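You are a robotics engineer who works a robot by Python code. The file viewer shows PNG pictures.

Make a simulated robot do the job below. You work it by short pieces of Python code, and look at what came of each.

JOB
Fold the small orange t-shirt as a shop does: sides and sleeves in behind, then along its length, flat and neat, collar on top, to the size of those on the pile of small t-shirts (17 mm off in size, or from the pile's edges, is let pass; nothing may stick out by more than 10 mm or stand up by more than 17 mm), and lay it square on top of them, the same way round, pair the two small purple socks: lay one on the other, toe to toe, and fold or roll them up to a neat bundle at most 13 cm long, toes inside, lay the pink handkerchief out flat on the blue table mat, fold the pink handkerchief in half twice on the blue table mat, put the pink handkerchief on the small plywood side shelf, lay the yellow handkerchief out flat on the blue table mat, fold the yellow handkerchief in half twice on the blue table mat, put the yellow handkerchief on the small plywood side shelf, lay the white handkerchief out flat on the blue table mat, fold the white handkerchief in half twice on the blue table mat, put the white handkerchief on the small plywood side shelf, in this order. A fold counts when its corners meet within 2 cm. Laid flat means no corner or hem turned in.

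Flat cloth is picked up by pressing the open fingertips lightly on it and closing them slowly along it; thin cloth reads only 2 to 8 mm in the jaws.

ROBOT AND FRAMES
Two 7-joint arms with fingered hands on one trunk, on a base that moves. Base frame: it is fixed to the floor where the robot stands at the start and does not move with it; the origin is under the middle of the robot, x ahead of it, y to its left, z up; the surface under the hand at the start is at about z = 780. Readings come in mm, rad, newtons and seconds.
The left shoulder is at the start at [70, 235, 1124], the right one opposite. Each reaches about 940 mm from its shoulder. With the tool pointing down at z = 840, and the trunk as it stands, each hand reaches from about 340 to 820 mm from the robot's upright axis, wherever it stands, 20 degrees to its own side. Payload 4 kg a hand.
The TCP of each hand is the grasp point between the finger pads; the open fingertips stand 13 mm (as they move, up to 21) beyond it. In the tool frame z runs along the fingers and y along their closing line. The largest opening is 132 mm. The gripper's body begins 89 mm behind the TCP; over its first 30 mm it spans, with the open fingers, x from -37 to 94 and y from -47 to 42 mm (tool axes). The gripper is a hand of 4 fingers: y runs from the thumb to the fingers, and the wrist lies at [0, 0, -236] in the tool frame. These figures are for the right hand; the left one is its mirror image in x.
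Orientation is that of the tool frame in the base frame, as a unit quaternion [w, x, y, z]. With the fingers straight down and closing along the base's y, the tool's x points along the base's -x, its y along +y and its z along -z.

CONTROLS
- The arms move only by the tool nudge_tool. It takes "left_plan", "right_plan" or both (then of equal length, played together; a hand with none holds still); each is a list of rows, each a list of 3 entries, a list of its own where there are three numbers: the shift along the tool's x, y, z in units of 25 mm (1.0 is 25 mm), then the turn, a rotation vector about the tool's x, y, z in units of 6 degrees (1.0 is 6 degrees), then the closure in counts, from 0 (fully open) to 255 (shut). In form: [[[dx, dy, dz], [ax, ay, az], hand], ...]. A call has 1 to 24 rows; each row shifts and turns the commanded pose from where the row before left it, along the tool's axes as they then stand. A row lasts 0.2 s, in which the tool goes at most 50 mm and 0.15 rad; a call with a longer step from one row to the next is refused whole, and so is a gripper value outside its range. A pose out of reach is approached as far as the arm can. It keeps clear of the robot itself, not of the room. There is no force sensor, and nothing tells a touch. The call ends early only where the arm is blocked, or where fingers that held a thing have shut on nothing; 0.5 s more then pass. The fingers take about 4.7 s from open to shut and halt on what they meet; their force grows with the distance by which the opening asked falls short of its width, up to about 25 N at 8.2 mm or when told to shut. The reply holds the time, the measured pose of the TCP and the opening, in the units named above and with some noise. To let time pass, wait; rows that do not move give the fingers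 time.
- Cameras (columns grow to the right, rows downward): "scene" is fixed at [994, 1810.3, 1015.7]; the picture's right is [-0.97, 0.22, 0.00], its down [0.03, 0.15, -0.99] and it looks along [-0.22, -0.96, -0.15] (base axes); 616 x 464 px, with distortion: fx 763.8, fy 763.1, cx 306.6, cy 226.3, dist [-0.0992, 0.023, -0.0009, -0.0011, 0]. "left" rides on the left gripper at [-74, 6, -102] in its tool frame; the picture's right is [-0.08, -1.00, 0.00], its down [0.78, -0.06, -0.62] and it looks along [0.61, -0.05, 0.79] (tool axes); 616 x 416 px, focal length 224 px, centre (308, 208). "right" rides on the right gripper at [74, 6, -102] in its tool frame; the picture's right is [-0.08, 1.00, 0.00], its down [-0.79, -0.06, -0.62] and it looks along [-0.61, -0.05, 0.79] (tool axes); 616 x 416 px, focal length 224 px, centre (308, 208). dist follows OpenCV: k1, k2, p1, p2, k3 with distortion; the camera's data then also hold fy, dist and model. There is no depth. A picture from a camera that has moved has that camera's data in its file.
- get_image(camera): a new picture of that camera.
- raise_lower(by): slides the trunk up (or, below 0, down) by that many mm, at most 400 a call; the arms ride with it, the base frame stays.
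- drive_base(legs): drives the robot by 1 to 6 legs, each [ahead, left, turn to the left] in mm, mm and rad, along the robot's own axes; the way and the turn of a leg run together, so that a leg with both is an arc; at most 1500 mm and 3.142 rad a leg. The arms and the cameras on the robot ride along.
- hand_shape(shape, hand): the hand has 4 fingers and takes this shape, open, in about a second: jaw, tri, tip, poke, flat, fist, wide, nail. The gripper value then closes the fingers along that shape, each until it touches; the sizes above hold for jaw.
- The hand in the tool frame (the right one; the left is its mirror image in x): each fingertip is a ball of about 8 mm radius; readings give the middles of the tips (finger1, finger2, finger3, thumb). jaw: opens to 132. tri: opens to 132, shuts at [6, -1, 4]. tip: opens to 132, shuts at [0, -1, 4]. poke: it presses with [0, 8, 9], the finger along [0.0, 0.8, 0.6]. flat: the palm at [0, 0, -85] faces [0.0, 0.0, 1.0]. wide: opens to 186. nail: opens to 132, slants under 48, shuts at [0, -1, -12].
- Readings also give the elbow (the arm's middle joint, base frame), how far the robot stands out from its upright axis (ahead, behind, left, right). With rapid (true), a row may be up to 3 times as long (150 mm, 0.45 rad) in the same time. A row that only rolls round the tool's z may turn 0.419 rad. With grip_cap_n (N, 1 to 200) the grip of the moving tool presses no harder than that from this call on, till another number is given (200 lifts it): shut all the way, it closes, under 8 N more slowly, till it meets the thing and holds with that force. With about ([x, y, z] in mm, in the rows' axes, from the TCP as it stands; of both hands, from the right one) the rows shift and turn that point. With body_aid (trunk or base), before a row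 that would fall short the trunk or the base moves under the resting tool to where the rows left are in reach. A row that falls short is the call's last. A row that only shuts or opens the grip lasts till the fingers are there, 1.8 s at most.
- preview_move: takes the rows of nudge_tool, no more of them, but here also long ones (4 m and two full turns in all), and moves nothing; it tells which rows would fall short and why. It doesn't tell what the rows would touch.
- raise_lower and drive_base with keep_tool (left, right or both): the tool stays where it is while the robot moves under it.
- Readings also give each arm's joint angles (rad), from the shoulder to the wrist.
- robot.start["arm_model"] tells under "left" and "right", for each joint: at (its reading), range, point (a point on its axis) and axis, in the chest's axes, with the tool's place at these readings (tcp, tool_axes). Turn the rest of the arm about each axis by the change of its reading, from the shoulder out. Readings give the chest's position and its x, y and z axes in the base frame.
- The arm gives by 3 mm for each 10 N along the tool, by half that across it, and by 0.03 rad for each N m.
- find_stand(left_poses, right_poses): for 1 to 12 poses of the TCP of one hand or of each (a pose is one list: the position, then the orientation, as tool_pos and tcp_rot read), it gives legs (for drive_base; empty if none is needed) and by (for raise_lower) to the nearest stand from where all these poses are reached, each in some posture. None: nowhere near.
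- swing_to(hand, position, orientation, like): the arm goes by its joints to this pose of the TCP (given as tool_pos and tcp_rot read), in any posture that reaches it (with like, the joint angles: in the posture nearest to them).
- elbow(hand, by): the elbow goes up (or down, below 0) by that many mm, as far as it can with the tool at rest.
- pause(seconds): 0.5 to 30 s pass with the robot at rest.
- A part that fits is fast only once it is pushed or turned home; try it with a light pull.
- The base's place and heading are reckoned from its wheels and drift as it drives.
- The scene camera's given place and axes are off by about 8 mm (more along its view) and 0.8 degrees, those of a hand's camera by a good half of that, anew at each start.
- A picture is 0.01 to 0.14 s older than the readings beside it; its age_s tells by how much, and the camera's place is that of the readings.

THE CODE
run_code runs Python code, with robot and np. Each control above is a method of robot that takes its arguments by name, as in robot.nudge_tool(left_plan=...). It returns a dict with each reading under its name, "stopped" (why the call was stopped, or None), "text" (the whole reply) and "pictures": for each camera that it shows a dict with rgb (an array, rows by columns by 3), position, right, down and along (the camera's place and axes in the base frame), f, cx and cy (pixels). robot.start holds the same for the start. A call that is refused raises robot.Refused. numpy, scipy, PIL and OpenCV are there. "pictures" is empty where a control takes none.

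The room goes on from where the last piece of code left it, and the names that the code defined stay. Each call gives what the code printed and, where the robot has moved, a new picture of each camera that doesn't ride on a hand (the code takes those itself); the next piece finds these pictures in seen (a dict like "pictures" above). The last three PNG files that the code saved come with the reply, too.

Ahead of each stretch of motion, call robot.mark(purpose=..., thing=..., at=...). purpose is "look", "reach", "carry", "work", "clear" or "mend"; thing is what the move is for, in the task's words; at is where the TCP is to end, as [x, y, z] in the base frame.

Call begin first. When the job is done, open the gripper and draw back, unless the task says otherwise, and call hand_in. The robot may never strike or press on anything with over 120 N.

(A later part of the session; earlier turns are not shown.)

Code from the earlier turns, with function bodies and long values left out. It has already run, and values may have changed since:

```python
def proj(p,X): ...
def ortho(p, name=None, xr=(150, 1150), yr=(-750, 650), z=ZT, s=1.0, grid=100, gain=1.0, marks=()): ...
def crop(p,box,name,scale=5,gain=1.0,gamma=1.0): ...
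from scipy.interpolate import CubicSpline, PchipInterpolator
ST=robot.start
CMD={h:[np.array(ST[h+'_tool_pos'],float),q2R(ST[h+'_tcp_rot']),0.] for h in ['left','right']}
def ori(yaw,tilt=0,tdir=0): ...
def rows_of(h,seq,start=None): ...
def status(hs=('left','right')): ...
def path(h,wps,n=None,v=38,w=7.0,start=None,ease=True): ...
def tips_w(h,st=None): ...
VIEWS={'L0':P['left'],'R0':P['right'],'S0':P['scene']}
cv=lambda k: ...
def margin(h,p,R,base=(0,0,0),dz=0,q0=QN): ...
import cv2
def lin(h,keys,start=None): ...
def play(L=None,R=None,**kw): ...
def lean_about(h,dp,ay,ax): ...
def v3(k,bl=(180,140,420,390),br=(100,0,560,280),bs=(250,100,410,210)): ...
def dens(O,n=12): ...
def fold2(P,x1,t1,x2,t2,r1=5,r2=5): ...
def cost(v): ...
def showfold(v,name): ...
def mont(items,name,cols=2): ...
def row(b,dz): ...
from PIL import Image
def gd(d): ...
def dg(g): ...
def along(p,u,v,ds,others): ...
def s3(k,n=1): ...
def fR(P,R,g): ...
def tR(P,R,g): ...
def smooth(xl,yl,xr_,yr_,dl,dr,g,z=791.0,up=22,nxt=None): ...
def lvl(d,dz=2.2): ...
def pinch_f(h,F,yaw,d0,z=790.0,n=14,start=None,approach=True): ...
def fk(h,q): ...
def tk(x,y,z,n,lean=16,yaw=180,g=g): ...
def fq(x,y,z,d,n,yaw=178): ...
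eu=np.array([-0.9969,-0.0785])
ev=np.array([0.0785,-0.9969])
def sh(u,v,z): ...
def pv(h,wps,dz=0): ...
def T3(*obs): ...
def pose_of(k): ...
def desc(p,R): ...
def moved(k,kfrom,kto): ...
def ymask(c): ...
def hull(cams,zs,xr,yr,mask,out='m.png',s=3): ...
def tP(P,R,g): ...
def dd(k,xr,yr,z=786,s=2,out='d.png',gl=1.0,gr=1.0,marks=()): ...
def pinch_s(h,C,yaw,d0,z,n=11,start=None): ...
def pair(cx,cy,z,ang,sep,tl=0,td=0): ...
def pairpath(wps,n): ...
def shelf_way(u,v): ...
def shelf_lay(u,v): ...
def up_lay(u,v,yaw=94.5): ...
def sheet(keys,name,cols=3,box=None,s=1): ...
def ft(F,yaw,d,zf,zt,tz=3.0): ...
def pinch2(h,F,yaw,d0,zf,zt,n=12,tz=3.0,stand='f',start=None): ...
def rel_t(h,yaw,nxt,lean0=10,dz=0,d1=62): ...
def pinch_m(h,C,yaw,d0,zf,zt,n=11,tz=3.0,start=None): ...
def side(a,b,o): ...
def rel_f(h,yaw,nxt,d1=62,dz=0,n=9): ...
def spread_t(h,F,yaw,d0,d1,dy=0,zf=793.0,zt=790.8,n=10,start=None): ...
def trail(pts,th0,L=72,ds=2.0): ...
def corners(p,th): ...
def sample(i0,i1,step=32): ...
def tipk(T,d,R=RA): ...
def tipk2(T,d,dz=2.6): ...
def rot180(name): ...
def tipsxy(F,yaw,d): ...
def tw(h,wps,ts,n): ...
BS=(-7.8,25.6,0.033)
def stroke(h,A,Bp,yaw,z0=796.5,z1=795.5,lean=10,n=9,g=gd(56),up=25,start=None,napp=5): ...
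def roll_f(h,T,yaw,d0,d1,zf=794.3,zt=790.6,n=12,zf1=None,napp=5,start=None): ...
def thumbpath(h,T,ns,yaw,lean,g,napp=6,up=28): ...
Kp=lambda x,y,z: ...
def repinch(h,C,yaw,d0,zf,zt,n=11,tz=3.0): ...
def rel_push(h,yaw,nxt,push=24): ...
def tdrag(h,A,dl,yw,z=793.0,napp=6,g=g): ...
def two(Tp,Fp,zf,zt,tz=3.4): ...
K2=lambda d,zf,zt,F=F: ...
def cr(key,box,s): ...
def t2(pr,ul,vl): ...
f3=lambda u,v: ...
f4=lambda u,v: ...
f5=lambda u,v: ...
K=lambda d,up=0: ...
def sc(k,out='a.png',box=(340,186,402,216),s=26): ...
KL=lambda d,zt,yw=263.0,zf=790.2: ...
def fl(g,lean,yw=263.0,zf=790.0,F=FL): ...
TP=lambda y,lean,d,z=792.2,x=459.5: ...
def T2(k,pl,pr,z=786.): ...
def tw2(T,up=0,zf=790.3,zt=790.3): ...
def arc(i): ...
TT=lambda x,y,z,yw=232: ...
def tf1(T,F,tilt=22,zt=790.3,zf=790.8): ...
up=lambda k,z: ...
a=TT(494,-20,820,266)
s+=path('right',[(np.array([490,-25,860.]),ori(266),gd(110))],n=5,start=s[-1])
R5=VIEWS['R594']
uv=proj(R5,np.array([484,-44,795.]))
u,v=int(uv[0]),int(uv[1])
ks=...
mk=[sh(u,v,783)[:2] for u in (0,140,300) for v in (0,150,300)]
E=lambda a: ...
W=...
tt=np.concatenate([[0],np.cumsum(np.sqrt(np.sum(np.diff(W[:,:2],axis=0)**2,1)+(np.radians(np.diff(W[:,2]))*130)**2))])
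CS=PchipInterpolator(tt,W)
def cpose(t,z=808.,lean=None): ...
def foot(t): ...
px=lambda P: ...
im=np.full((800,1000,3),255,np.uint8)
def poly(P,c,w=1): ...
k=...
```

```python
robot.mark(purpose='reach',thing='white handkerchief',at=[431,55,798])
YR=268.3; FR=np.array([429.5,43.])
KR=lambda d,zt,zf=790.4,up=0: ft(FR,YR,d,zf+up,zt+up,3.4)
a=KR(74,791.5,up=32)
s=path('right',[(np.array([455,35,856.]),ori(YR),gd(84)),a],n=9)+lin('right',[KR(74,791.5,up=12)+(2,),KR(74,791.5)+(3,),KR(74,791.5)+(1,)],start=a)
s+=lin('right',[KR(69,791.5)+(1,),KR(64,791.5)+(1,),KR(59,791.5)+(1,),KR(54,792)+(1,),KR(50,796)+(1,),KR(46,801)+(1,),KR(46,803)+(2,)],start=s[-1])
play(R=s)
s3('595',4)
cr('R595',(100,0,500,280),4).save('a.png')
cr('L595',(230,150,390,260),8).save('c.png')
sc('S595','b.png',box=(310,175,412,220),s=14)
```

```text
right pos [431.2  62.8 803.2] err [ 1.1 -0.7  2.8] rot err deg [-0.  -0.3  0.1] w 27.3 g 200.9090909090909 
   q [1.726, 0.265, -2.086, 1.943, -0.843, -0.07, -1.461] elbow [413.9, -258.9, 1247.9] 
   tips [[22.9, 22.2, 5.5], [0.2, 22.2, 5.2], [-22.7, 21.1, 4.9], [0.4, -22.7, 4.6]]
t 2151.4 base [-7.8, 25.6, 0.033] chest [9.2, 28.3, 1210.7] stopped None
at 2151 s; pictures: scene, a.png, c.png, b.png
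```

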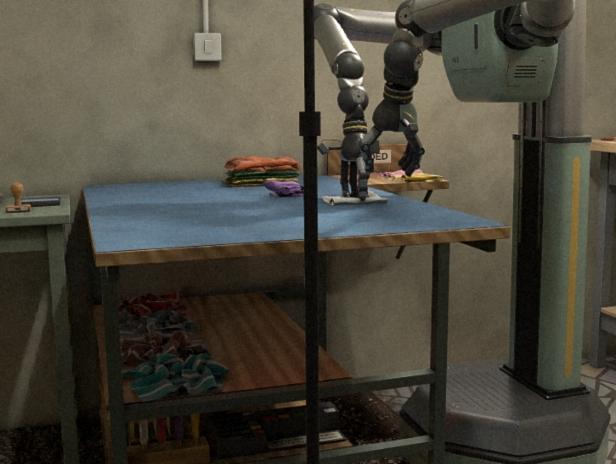

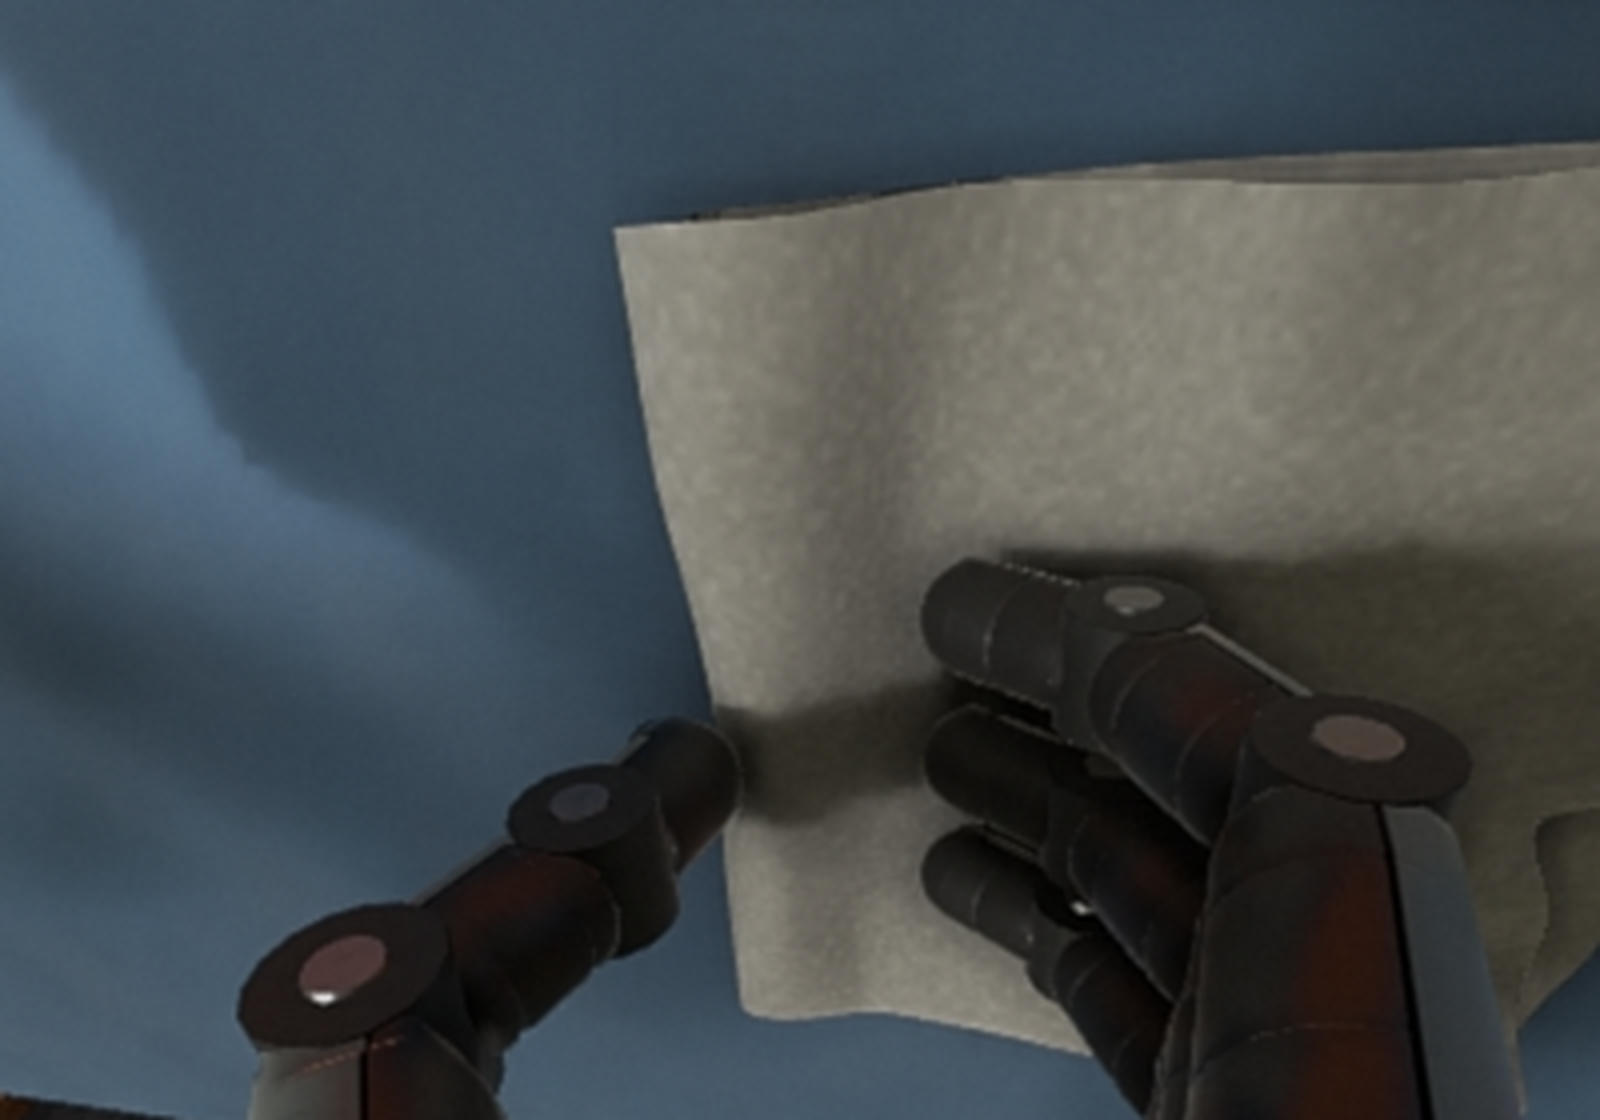

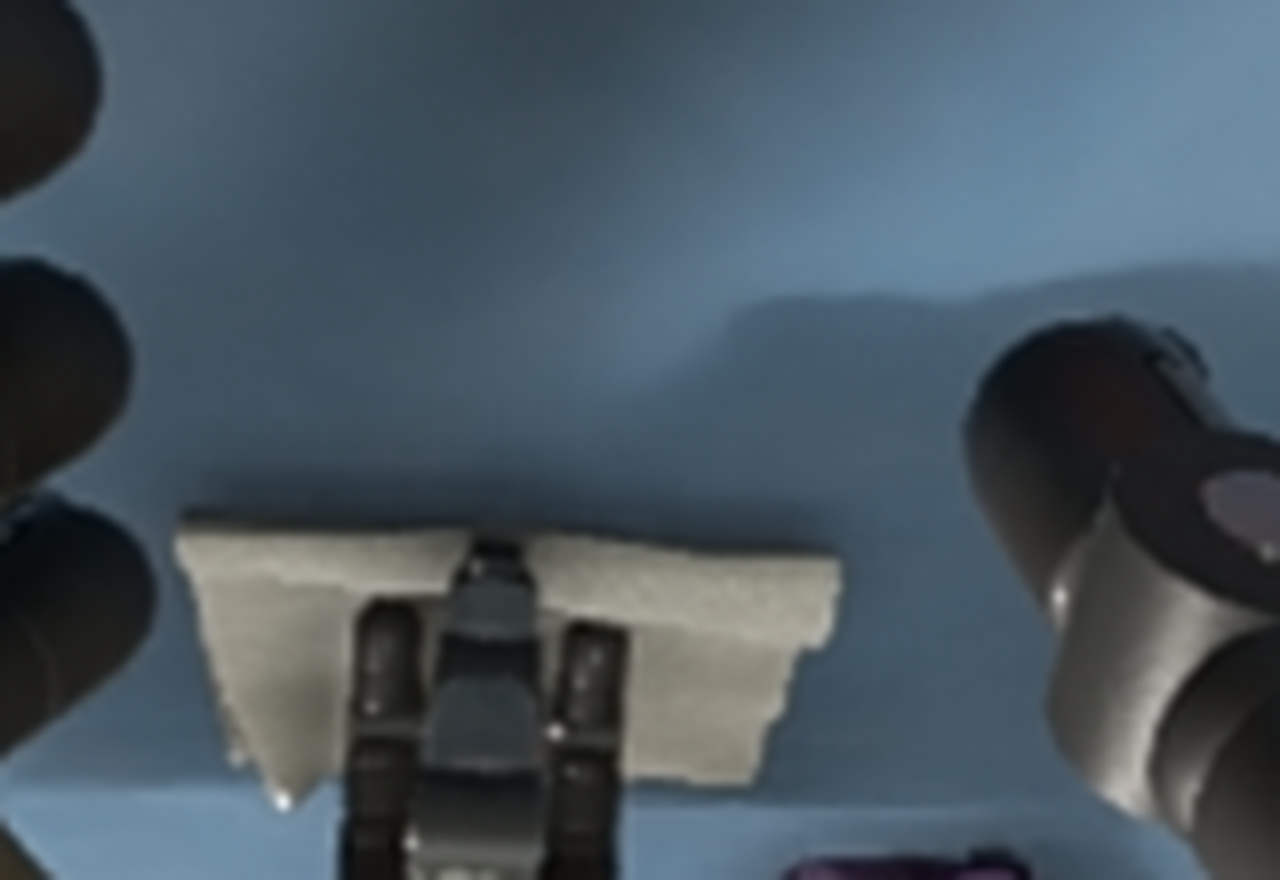

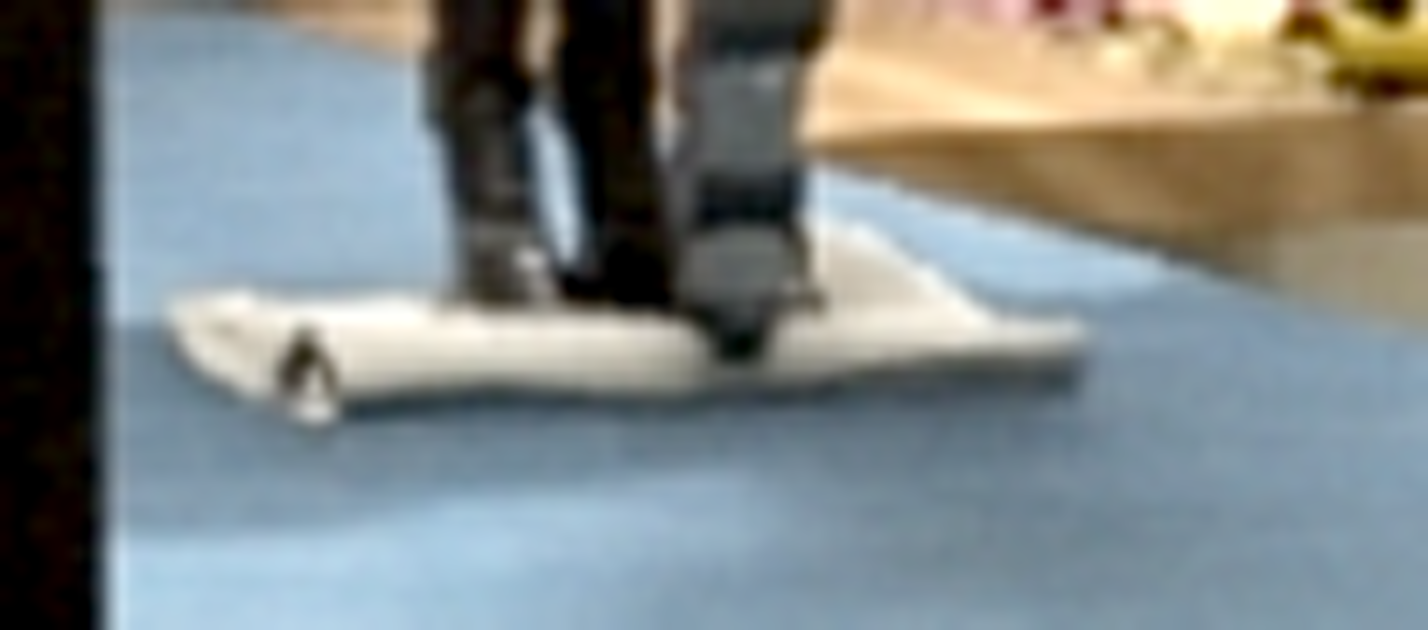

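```python
s=lin('right',[KR(52,802)+(1,),KR(58,797)+(1,),KR(58,791)+(2,),KR(53,791)+(1,),KR(48,791)+(1,),KR(43,791)+(1,),KR(38,791)+(1,),KR(38,791)+(1,)])
play(R=s)
s3('596',4)
cr('R596',(100,0,500,280),4).save('a.png')
sc('S596','b.png',box=(310,175,412,220),s=14)
print(tips_w('right'))
```

```text
right pos [430.4  61.  797.1] err [ 0.4 -0.4  2.2] rot err deg [ 0.1 -0.3 -0.2] w 18.5 g 216.36363636363637 
   q [1.752, 0.033, -2.091, 1.791, -1.058, 0.059, -1.346] elbow [415.9, -178.0, 1257.0] 
   tips [[23.2, 14.2, 4.2], [0.1, 14.5, 4.1], [-23.2, 17.1, 4.0], [-0.1, -12.6, 0.9]]
t 2153.7 base [-7.7, 25.6, 0.033] chest [9.3, 29.2, 1210.7] stopped None
[[453.1  45.9 793.3]
 [430.   46.4 793.3]
 [406.6  44.6 793.4]
 [430.7  73.6 795.9]]
at 2154 s; pictures: scene, a.png, b.png
```

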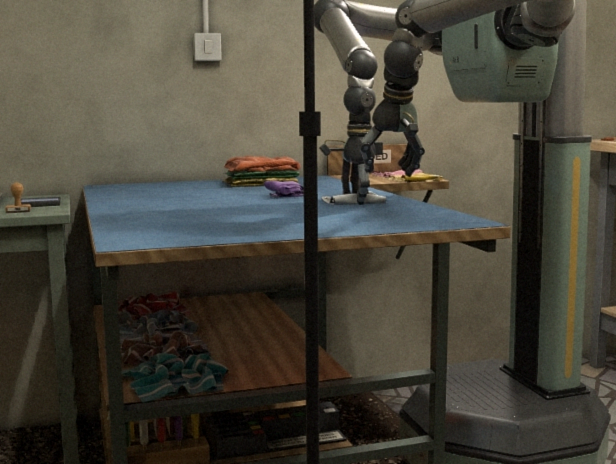

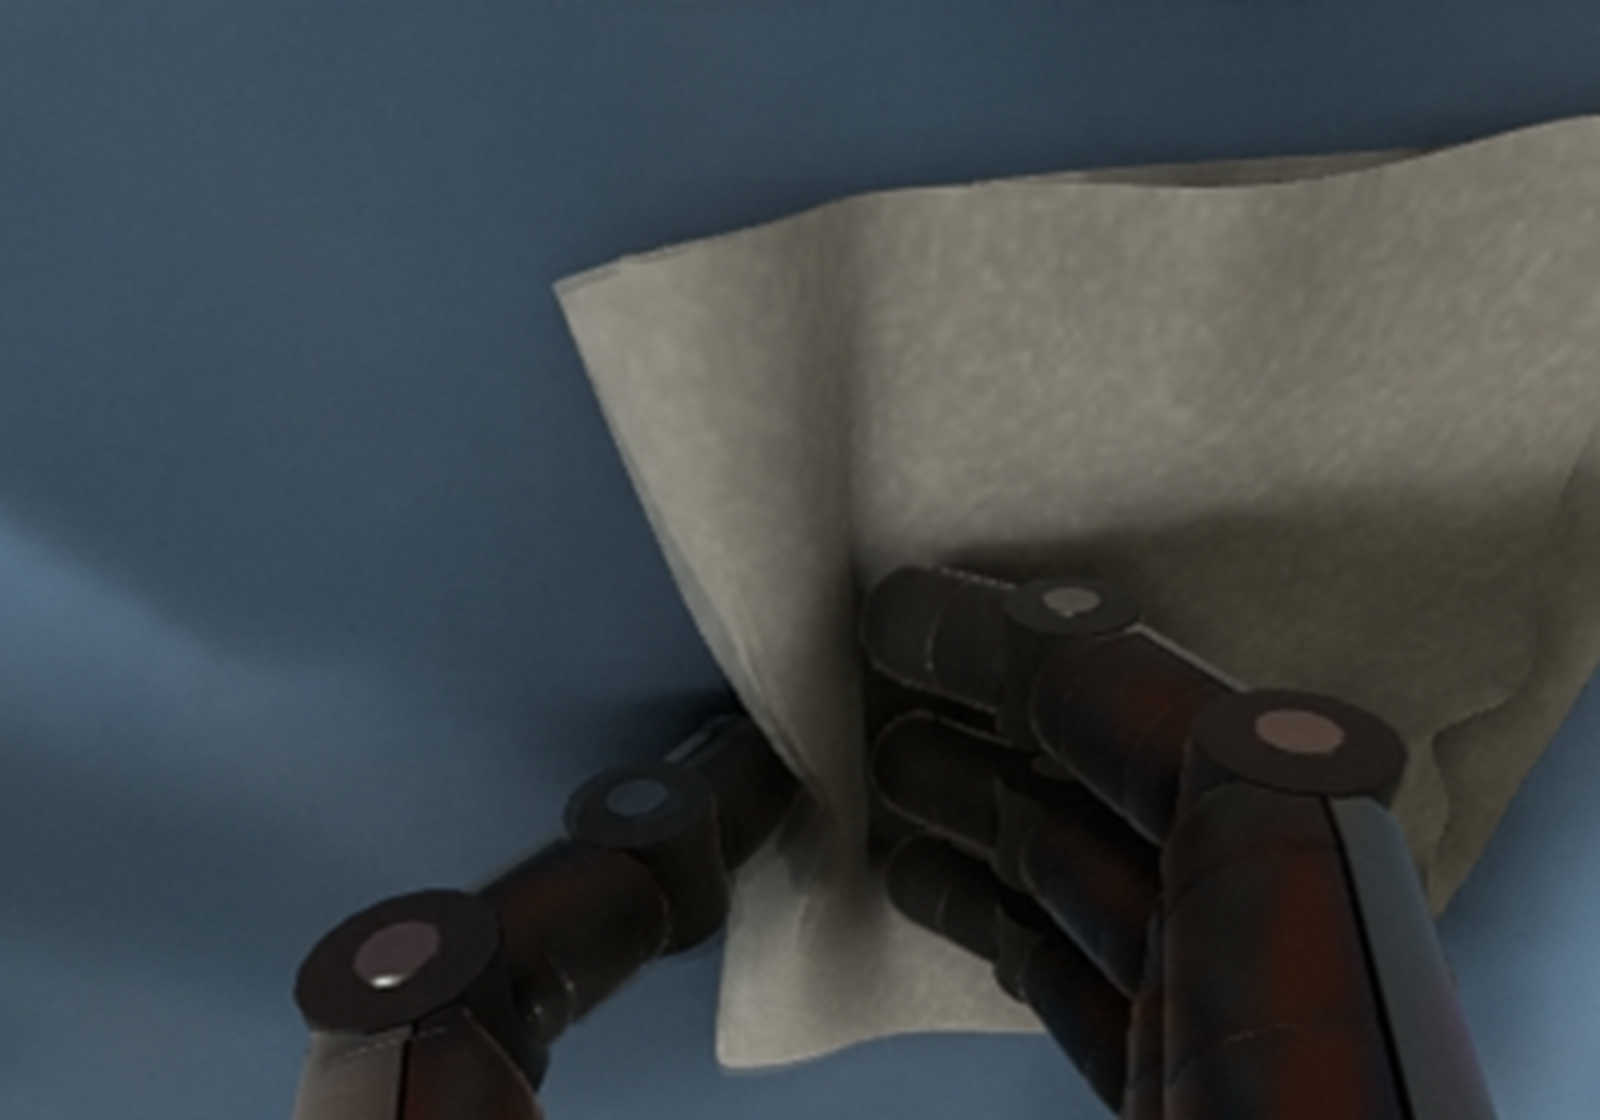

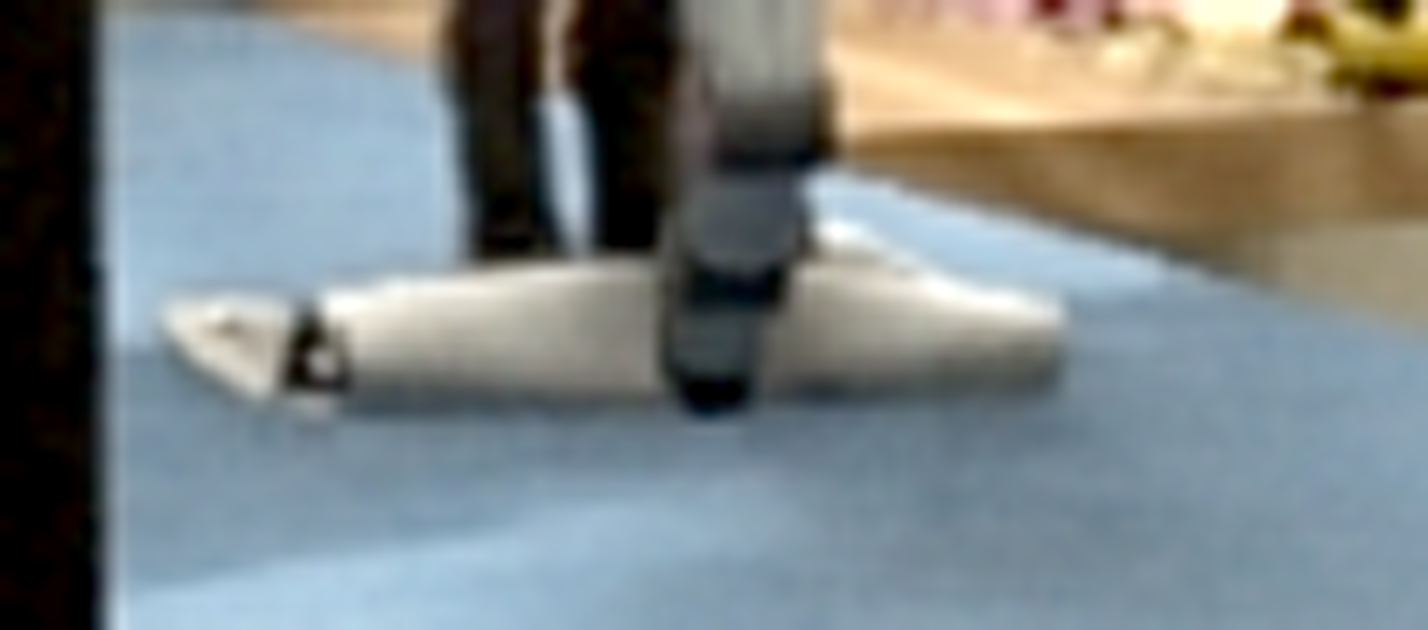

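```python
s=lin('right',[KR(32,791.0)+(1,),KR(26,791.0)+(1,),KR(18,791.5,791)+(2,)]); s+=[s[-1]]*3
play(R=s,grip_cap_n=12)
s3('597',4)
cr('R597',(100,0,616,280),3).save('a.png')
sc('S597','b.png',box=(310,175,412,220),s=14)
print(tips_w('right'),CMD['right'][0])
```

```text
right pos [429.5  53.9 797.3] err [-0.3  2.4  1.7] rot err deg [ 0.7 -0.2 -0.2] w 6.6 g 255.0 
   q [1.756, 0.047, -2.094, 1.808, -1.059, 0.054, -1.346] elbow [415.9, -183.1, 1258.1] 
   tips [[22.9, 6.2, 3.5], [-0.2, 11.6, 5.0], [-23.2, 7.0, 2.7], [-0.4, -7.1, 1.5]]
t 2156.1 base [-7.8, 25.6, 0.033] chest [9.5, 29.8, 1210.7] stopped None
[[452.2  46.8 794. ]
 [428.9  42.2 792.6]
 [406.1  47.6 794.8]
 [429.3  61.  795.6]] [429.8  51.5 795.6]
at 2156 s; pictures: scene, a.png, b.png
```

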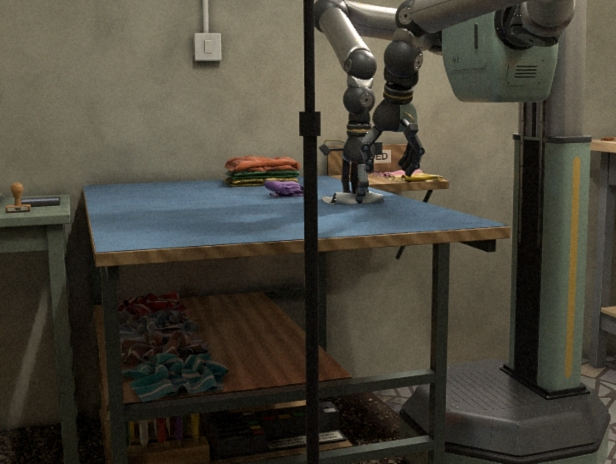

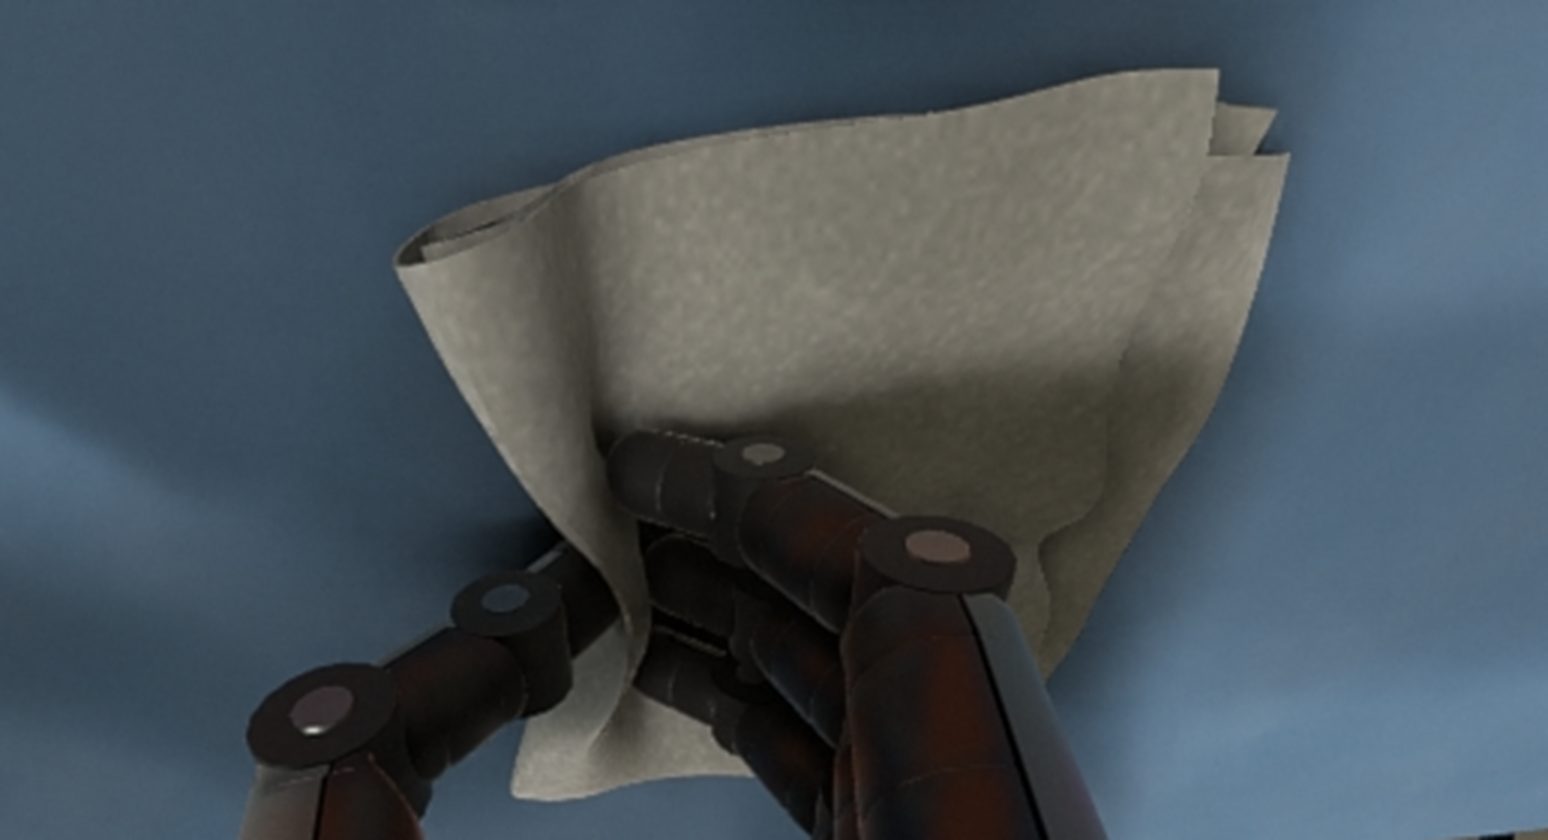

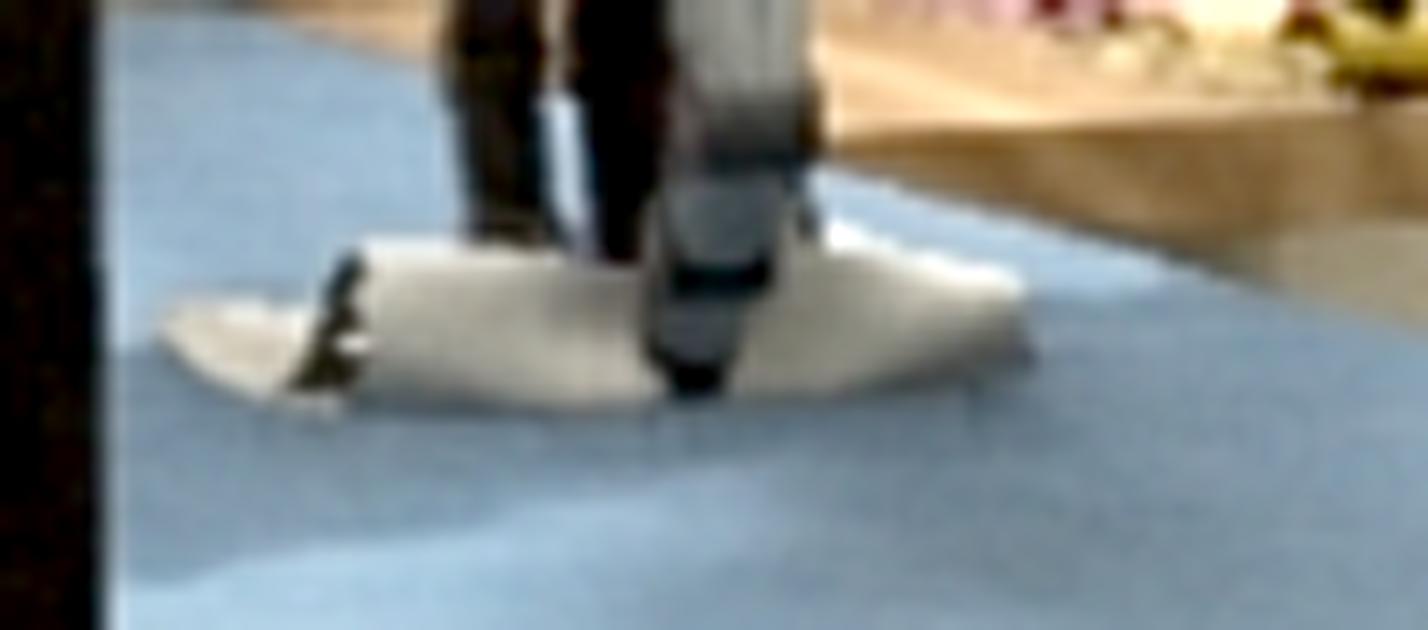

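```python
robot.mark(purpose='carry',thing='white handkerchief',at=[234,-579,804])
def seg(t0,t1,step,z=805.,ease0=True,ease1=True):
    n=int((t1-t0)/step)+2; wt=np.ones(n)
    if ease0: wt[0]=0.5
    if ease1: wt[-1]=0.35; wt[-2]=0.7
    return [cpose(t,z) for t in t0+np.cumsum(wt)/wt.sum()*(t1-t0)]
k0=cpose(4,803,6)
s=lin('right',[k0+(2,)])+seg(4,560,14.5)
print(len(s))
play(R=s)
s3('598',3)
cr('R598',(100,0,616,280),3).save('a.png')
dd('598',(300,580),(-180,100),z=790,s=3)
```

```text
42
right pos [ 405.5 -132.8  804.5] err [-0.7  0.5 -0.5] rot err deg [ 0.4 -0.4 -0.1] w 1.8 g 255 
   q [1.374, 0.967, -1.696, 2.255, -1.183, -0.298, 1.602] elbow [298.1, -467.2, 1163.0] 
   tips [[22.7, 4.9, 3.3], [0.3, 12.2, 5.9], [-22.9, 6.0, 3.2], [-0.4, -5.2, 1.1]]
t 2165.7 base [-7.8, 25.6, 0.033] chest [9.1, 28.0, 1211.4] stopped None
at 2166 s; pictures: scene, a.png, d.png
```

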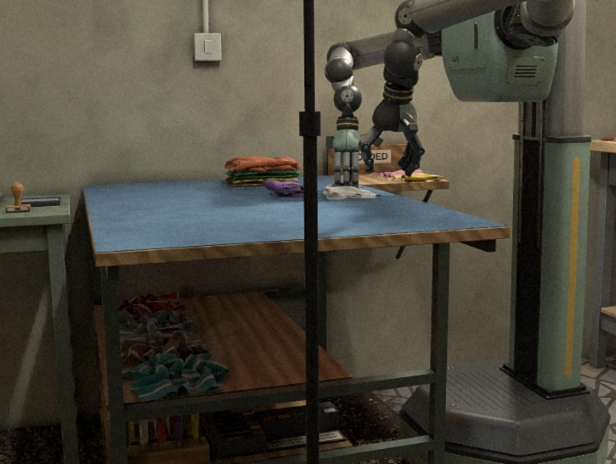

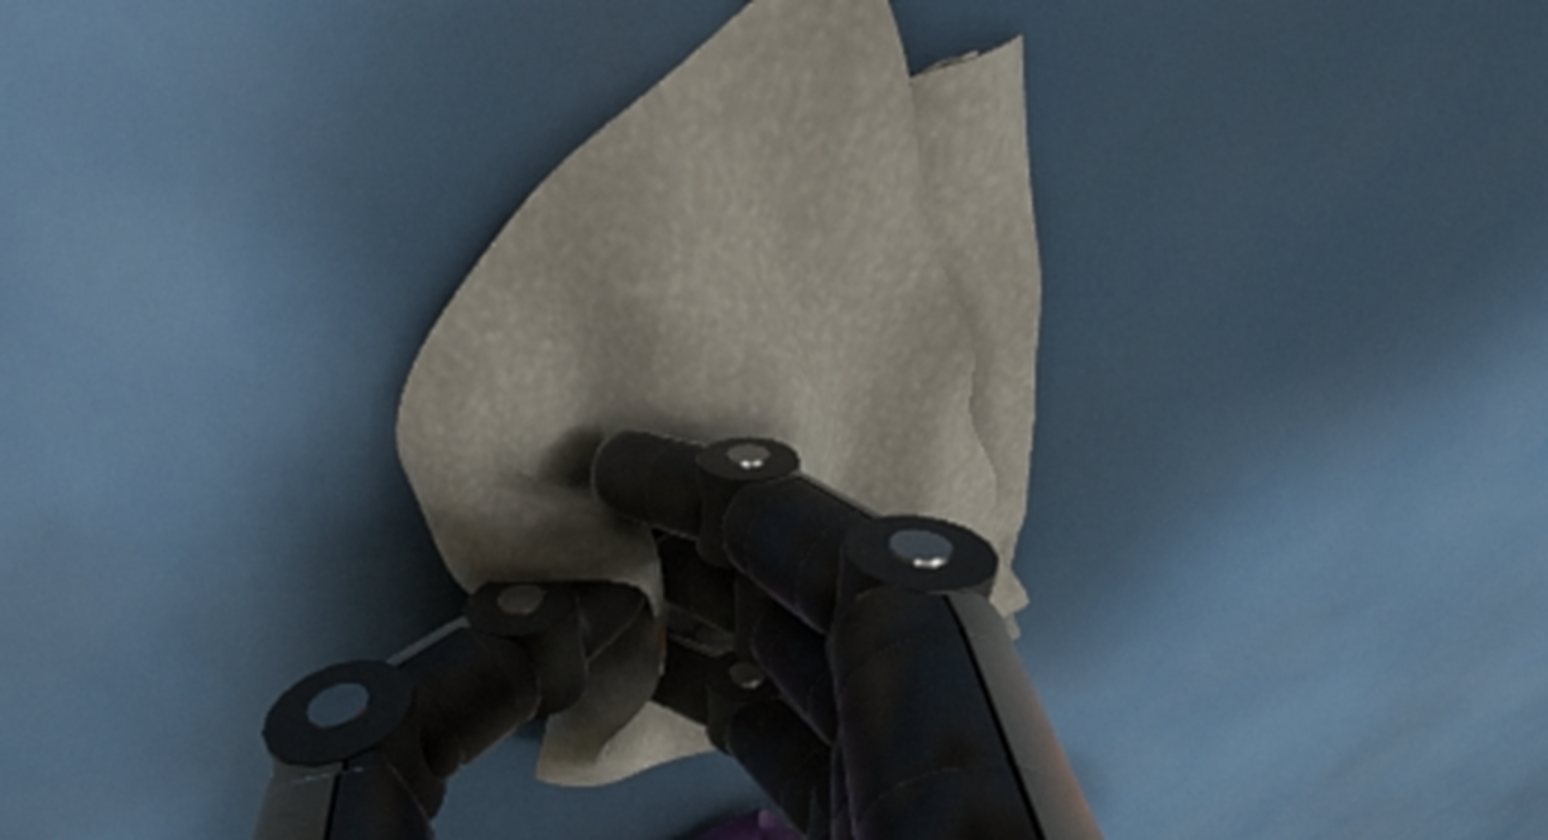

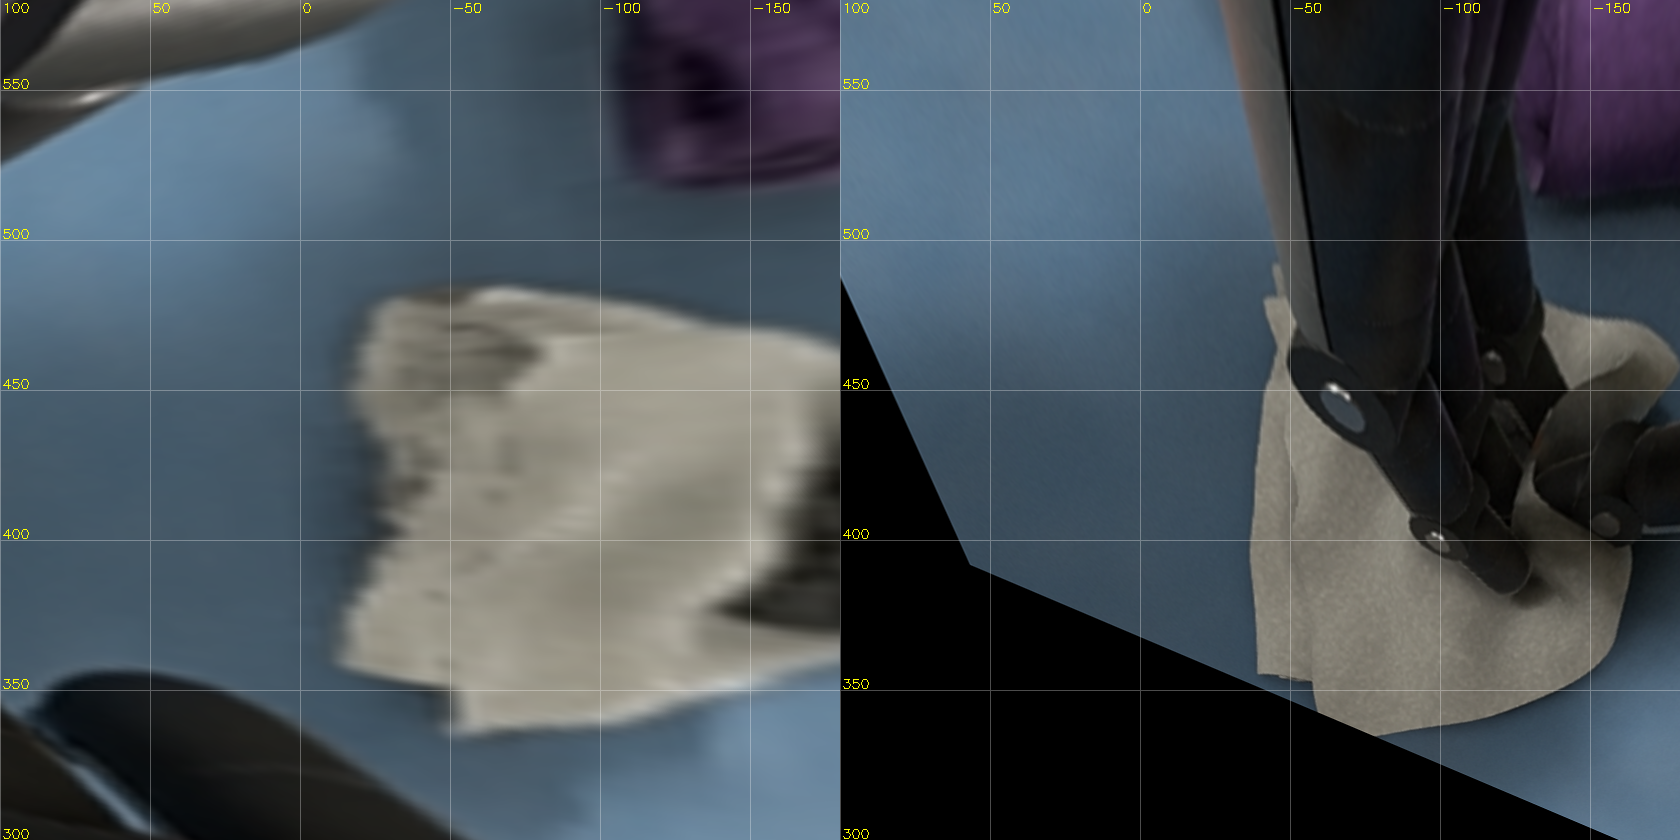

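```python
W[8,2]=-100; W[9,2]=-97; W[10,2]=-100
CS=PchipInterpolator(tt,W)
s=seg(560,804,22)
r=robot.preview_move(right_plan=rows_of('right',s)); print(r['text'])
s2=seg(560,1099,26)
r=robot.preview_move(right_plan=rows_of('right',s2)); print(r['text'])
print(ST['trunk travel left (down, up)'])
```

```text
every row is in reach
right fingertips at the last pose, as now bent (base frame): [[337.0, -362.0, 800.0], [361.0, -358.0, 799.0], [383.0, -368.0, 801.0], [358.0, -375.0, 800.0]]
every row is in reach
right fingertips at the last pose, as now bent (base frame): [[225.0, -570.0, 798.0], [247.0, -559.0, 795.0], [270.0, -563.0, 798.0], [248.0, -576.0, 800.0]]
[-690.0, 250.0]
at 2166 s; pictures: scene
```

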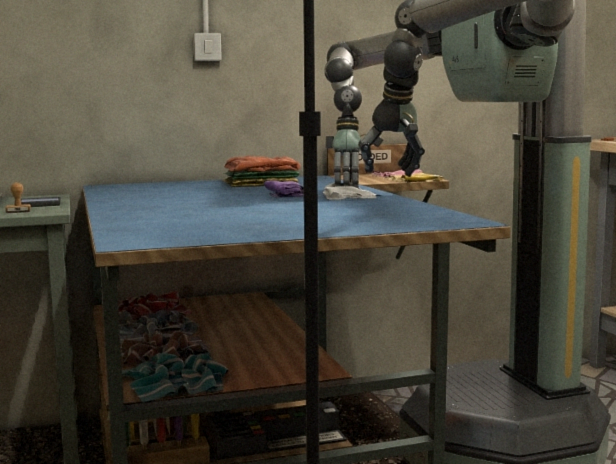

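```python
import time, inspect
print(W, tt)
status()
```

```text
[[ 430.     0.    88.3]
 [ 431.    25.    76. ]
 [ 440.    50.    40. ]
 [ 454.    58.     0. ]
 [ 466.    48.   -45. ]
 [ 466.    22.   -88. ]
 [ 454.   -12.  -110. ]
 [ 430.   -70.  -111. ]
 [ 405.  -140.  -100. ]
 [ 385.  -230.   -97. ]
 [ 368.  -320.  -100. ]
 [ 346.  -388.  -115. ]
 [ 310.  -440.  -126. ]
 [ 272.  -480.  -118. ]
 [ 250.  -505.  -100. ]
 [ 243.  -520.   -84. ]] [   0.    37.5  123.4  215.6  318.8  419.8  481.4  544.2  619.8  712.4  804.1  880.6  948.6 1006.7 1059.4 1099.3]
left pos [439.  292.5 893.3] err [-1.   2.5 -1.7] rot err deg [ 0.2 -0.2 -0. ] w 61.6 g 135.22727272727272 
   q [1.99, 1.154, -2.159, 2.087, -1.009, 0.278, -0.668] elbow [201.9, 577.0, 1260.9] 
   tips [[-22.6, 39.2, 6.1], [-0.4, 39.3, 6.5], [22.3, 38.7, 5.2], [-0.1, -40.5, 3.2]]
right pos [ 405.5 -132.8  804.5] err [-0.7  0.5 -0.5] rot err deg [ 0.4 -0.4 -0.1] w 1.8 g 255 
   q [1.374, 0.967, -1.696, 2.255, -1.183, -0.298, 1.602] elbow [298.1, -467.2, 1163.0] 
   tips [[22.7, 4.9, 3.3], [0.3, 12.2, 5.9], [-22.9, 6.0, 3.2], [-0.4, -5.2, 1.1]]
t 2165.7 base [-7.8, 25.6, 0.033] chest [9.1, 28.0, 1211.4] stopped None
at 2166 s; pictures: none, as the robot has not moved
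```

```python
s=seg(560,804,22)
for a in s: print(np.round(a[0]))
robot.mark(purpose='carry',thing='white handkerchief',at=[float(v) for v in s[-1][0]])
play(R=s)
status(('right',)); s3('599')
```

```text
[ 404. -144.  805.]
[ 401. -164.  805.]
[ 397. -185.  805.]
[ 393. -205.  805.]
[ 389. -225.  805.]
[ 385. -246.  805.]
[ 382. -267.  805.]
[ 377. -288.  805.]
[ 373. -308.  805.]
[ 369. -329.  805.]
[ 365. -350.  805.]
[ 361. -364.  805.]
[ 359. -371.  805.]
right pos [ 358.7 -371.   803. ] err [-0.3  0.1 -2. ] rot err deg [ 0.3 -0.4  0. ] w 1.8 g 255 
   q [1.302, 1.632, -1.663, 2.135, -1.103, -0.016, 0.665] elbow [91.9, -554.0, 1205.1] 
   tips [[22.7, 4.9, 3.3], [-0.4, 12.7, 5.9], [-22.9, 6.0, 3.2], [-0.4, -5.2, 1.1]]
t 2169.4 base [-7.8, 25.6, 0.033] chest [8.5, 27.0, 1211.4] stopped None
right pos [ 358.7 -371.   803. ] err [-0.3  0.1 -2. ] rot err deg [ 0.3 -0.4  0. ] w 1.8 g 255 
   q [1.302, 1.632, -1.663, 2.135, -1.103, -0.016, 0.665] elbow [91.9, -554.0, 1205.1] 
   tips [[22.7, 4.9, 3.3], [-0.4, 12.7, 5.9], [-22.9, 6.0, 3.2], [-0.4, -5.2, 1.1]]
t 2169.4 base [-7.8, 25.6, 0.033] chest [8.5, 27.0, 1211.4] stopped None
at 2169 s; pictures: scene
```

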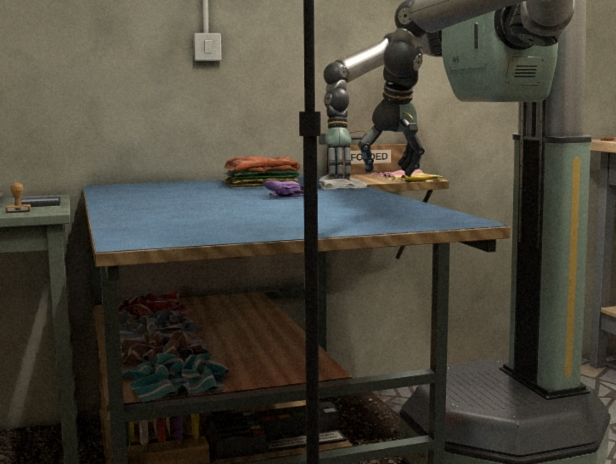

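```python
ortho(cv('R599'),'o1.png',z=790,xr=(100,500),yr=(-700,-200),s=2,grid=50)
cr('R599',(0,0,616,416),2)
```

```text
at 2169 s; pictures: o1.png
```

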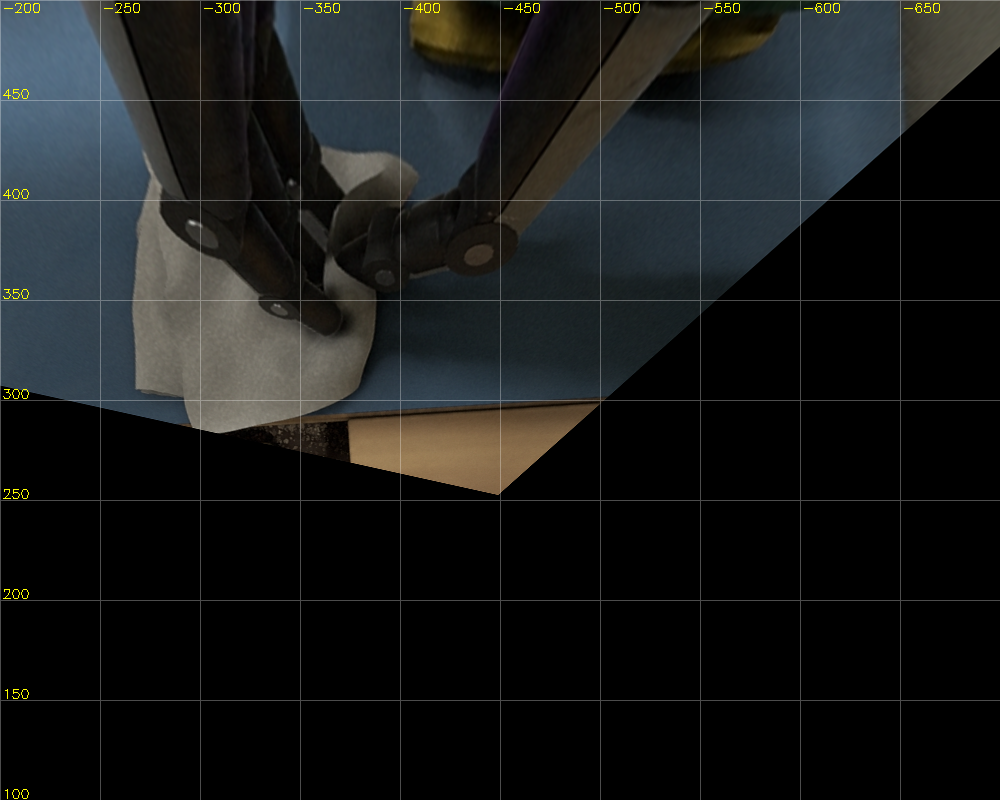

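```python
cr('R599',(0,0,616,416),2).save('o1.png')
cr('L599',(0,0,616,416),2).save('o2.png')
cr('S599',(280,110,480,220),5).save('o3.png')
```

```text
at 2169 s; pictures: o1.png, o2.png, o3.png
```

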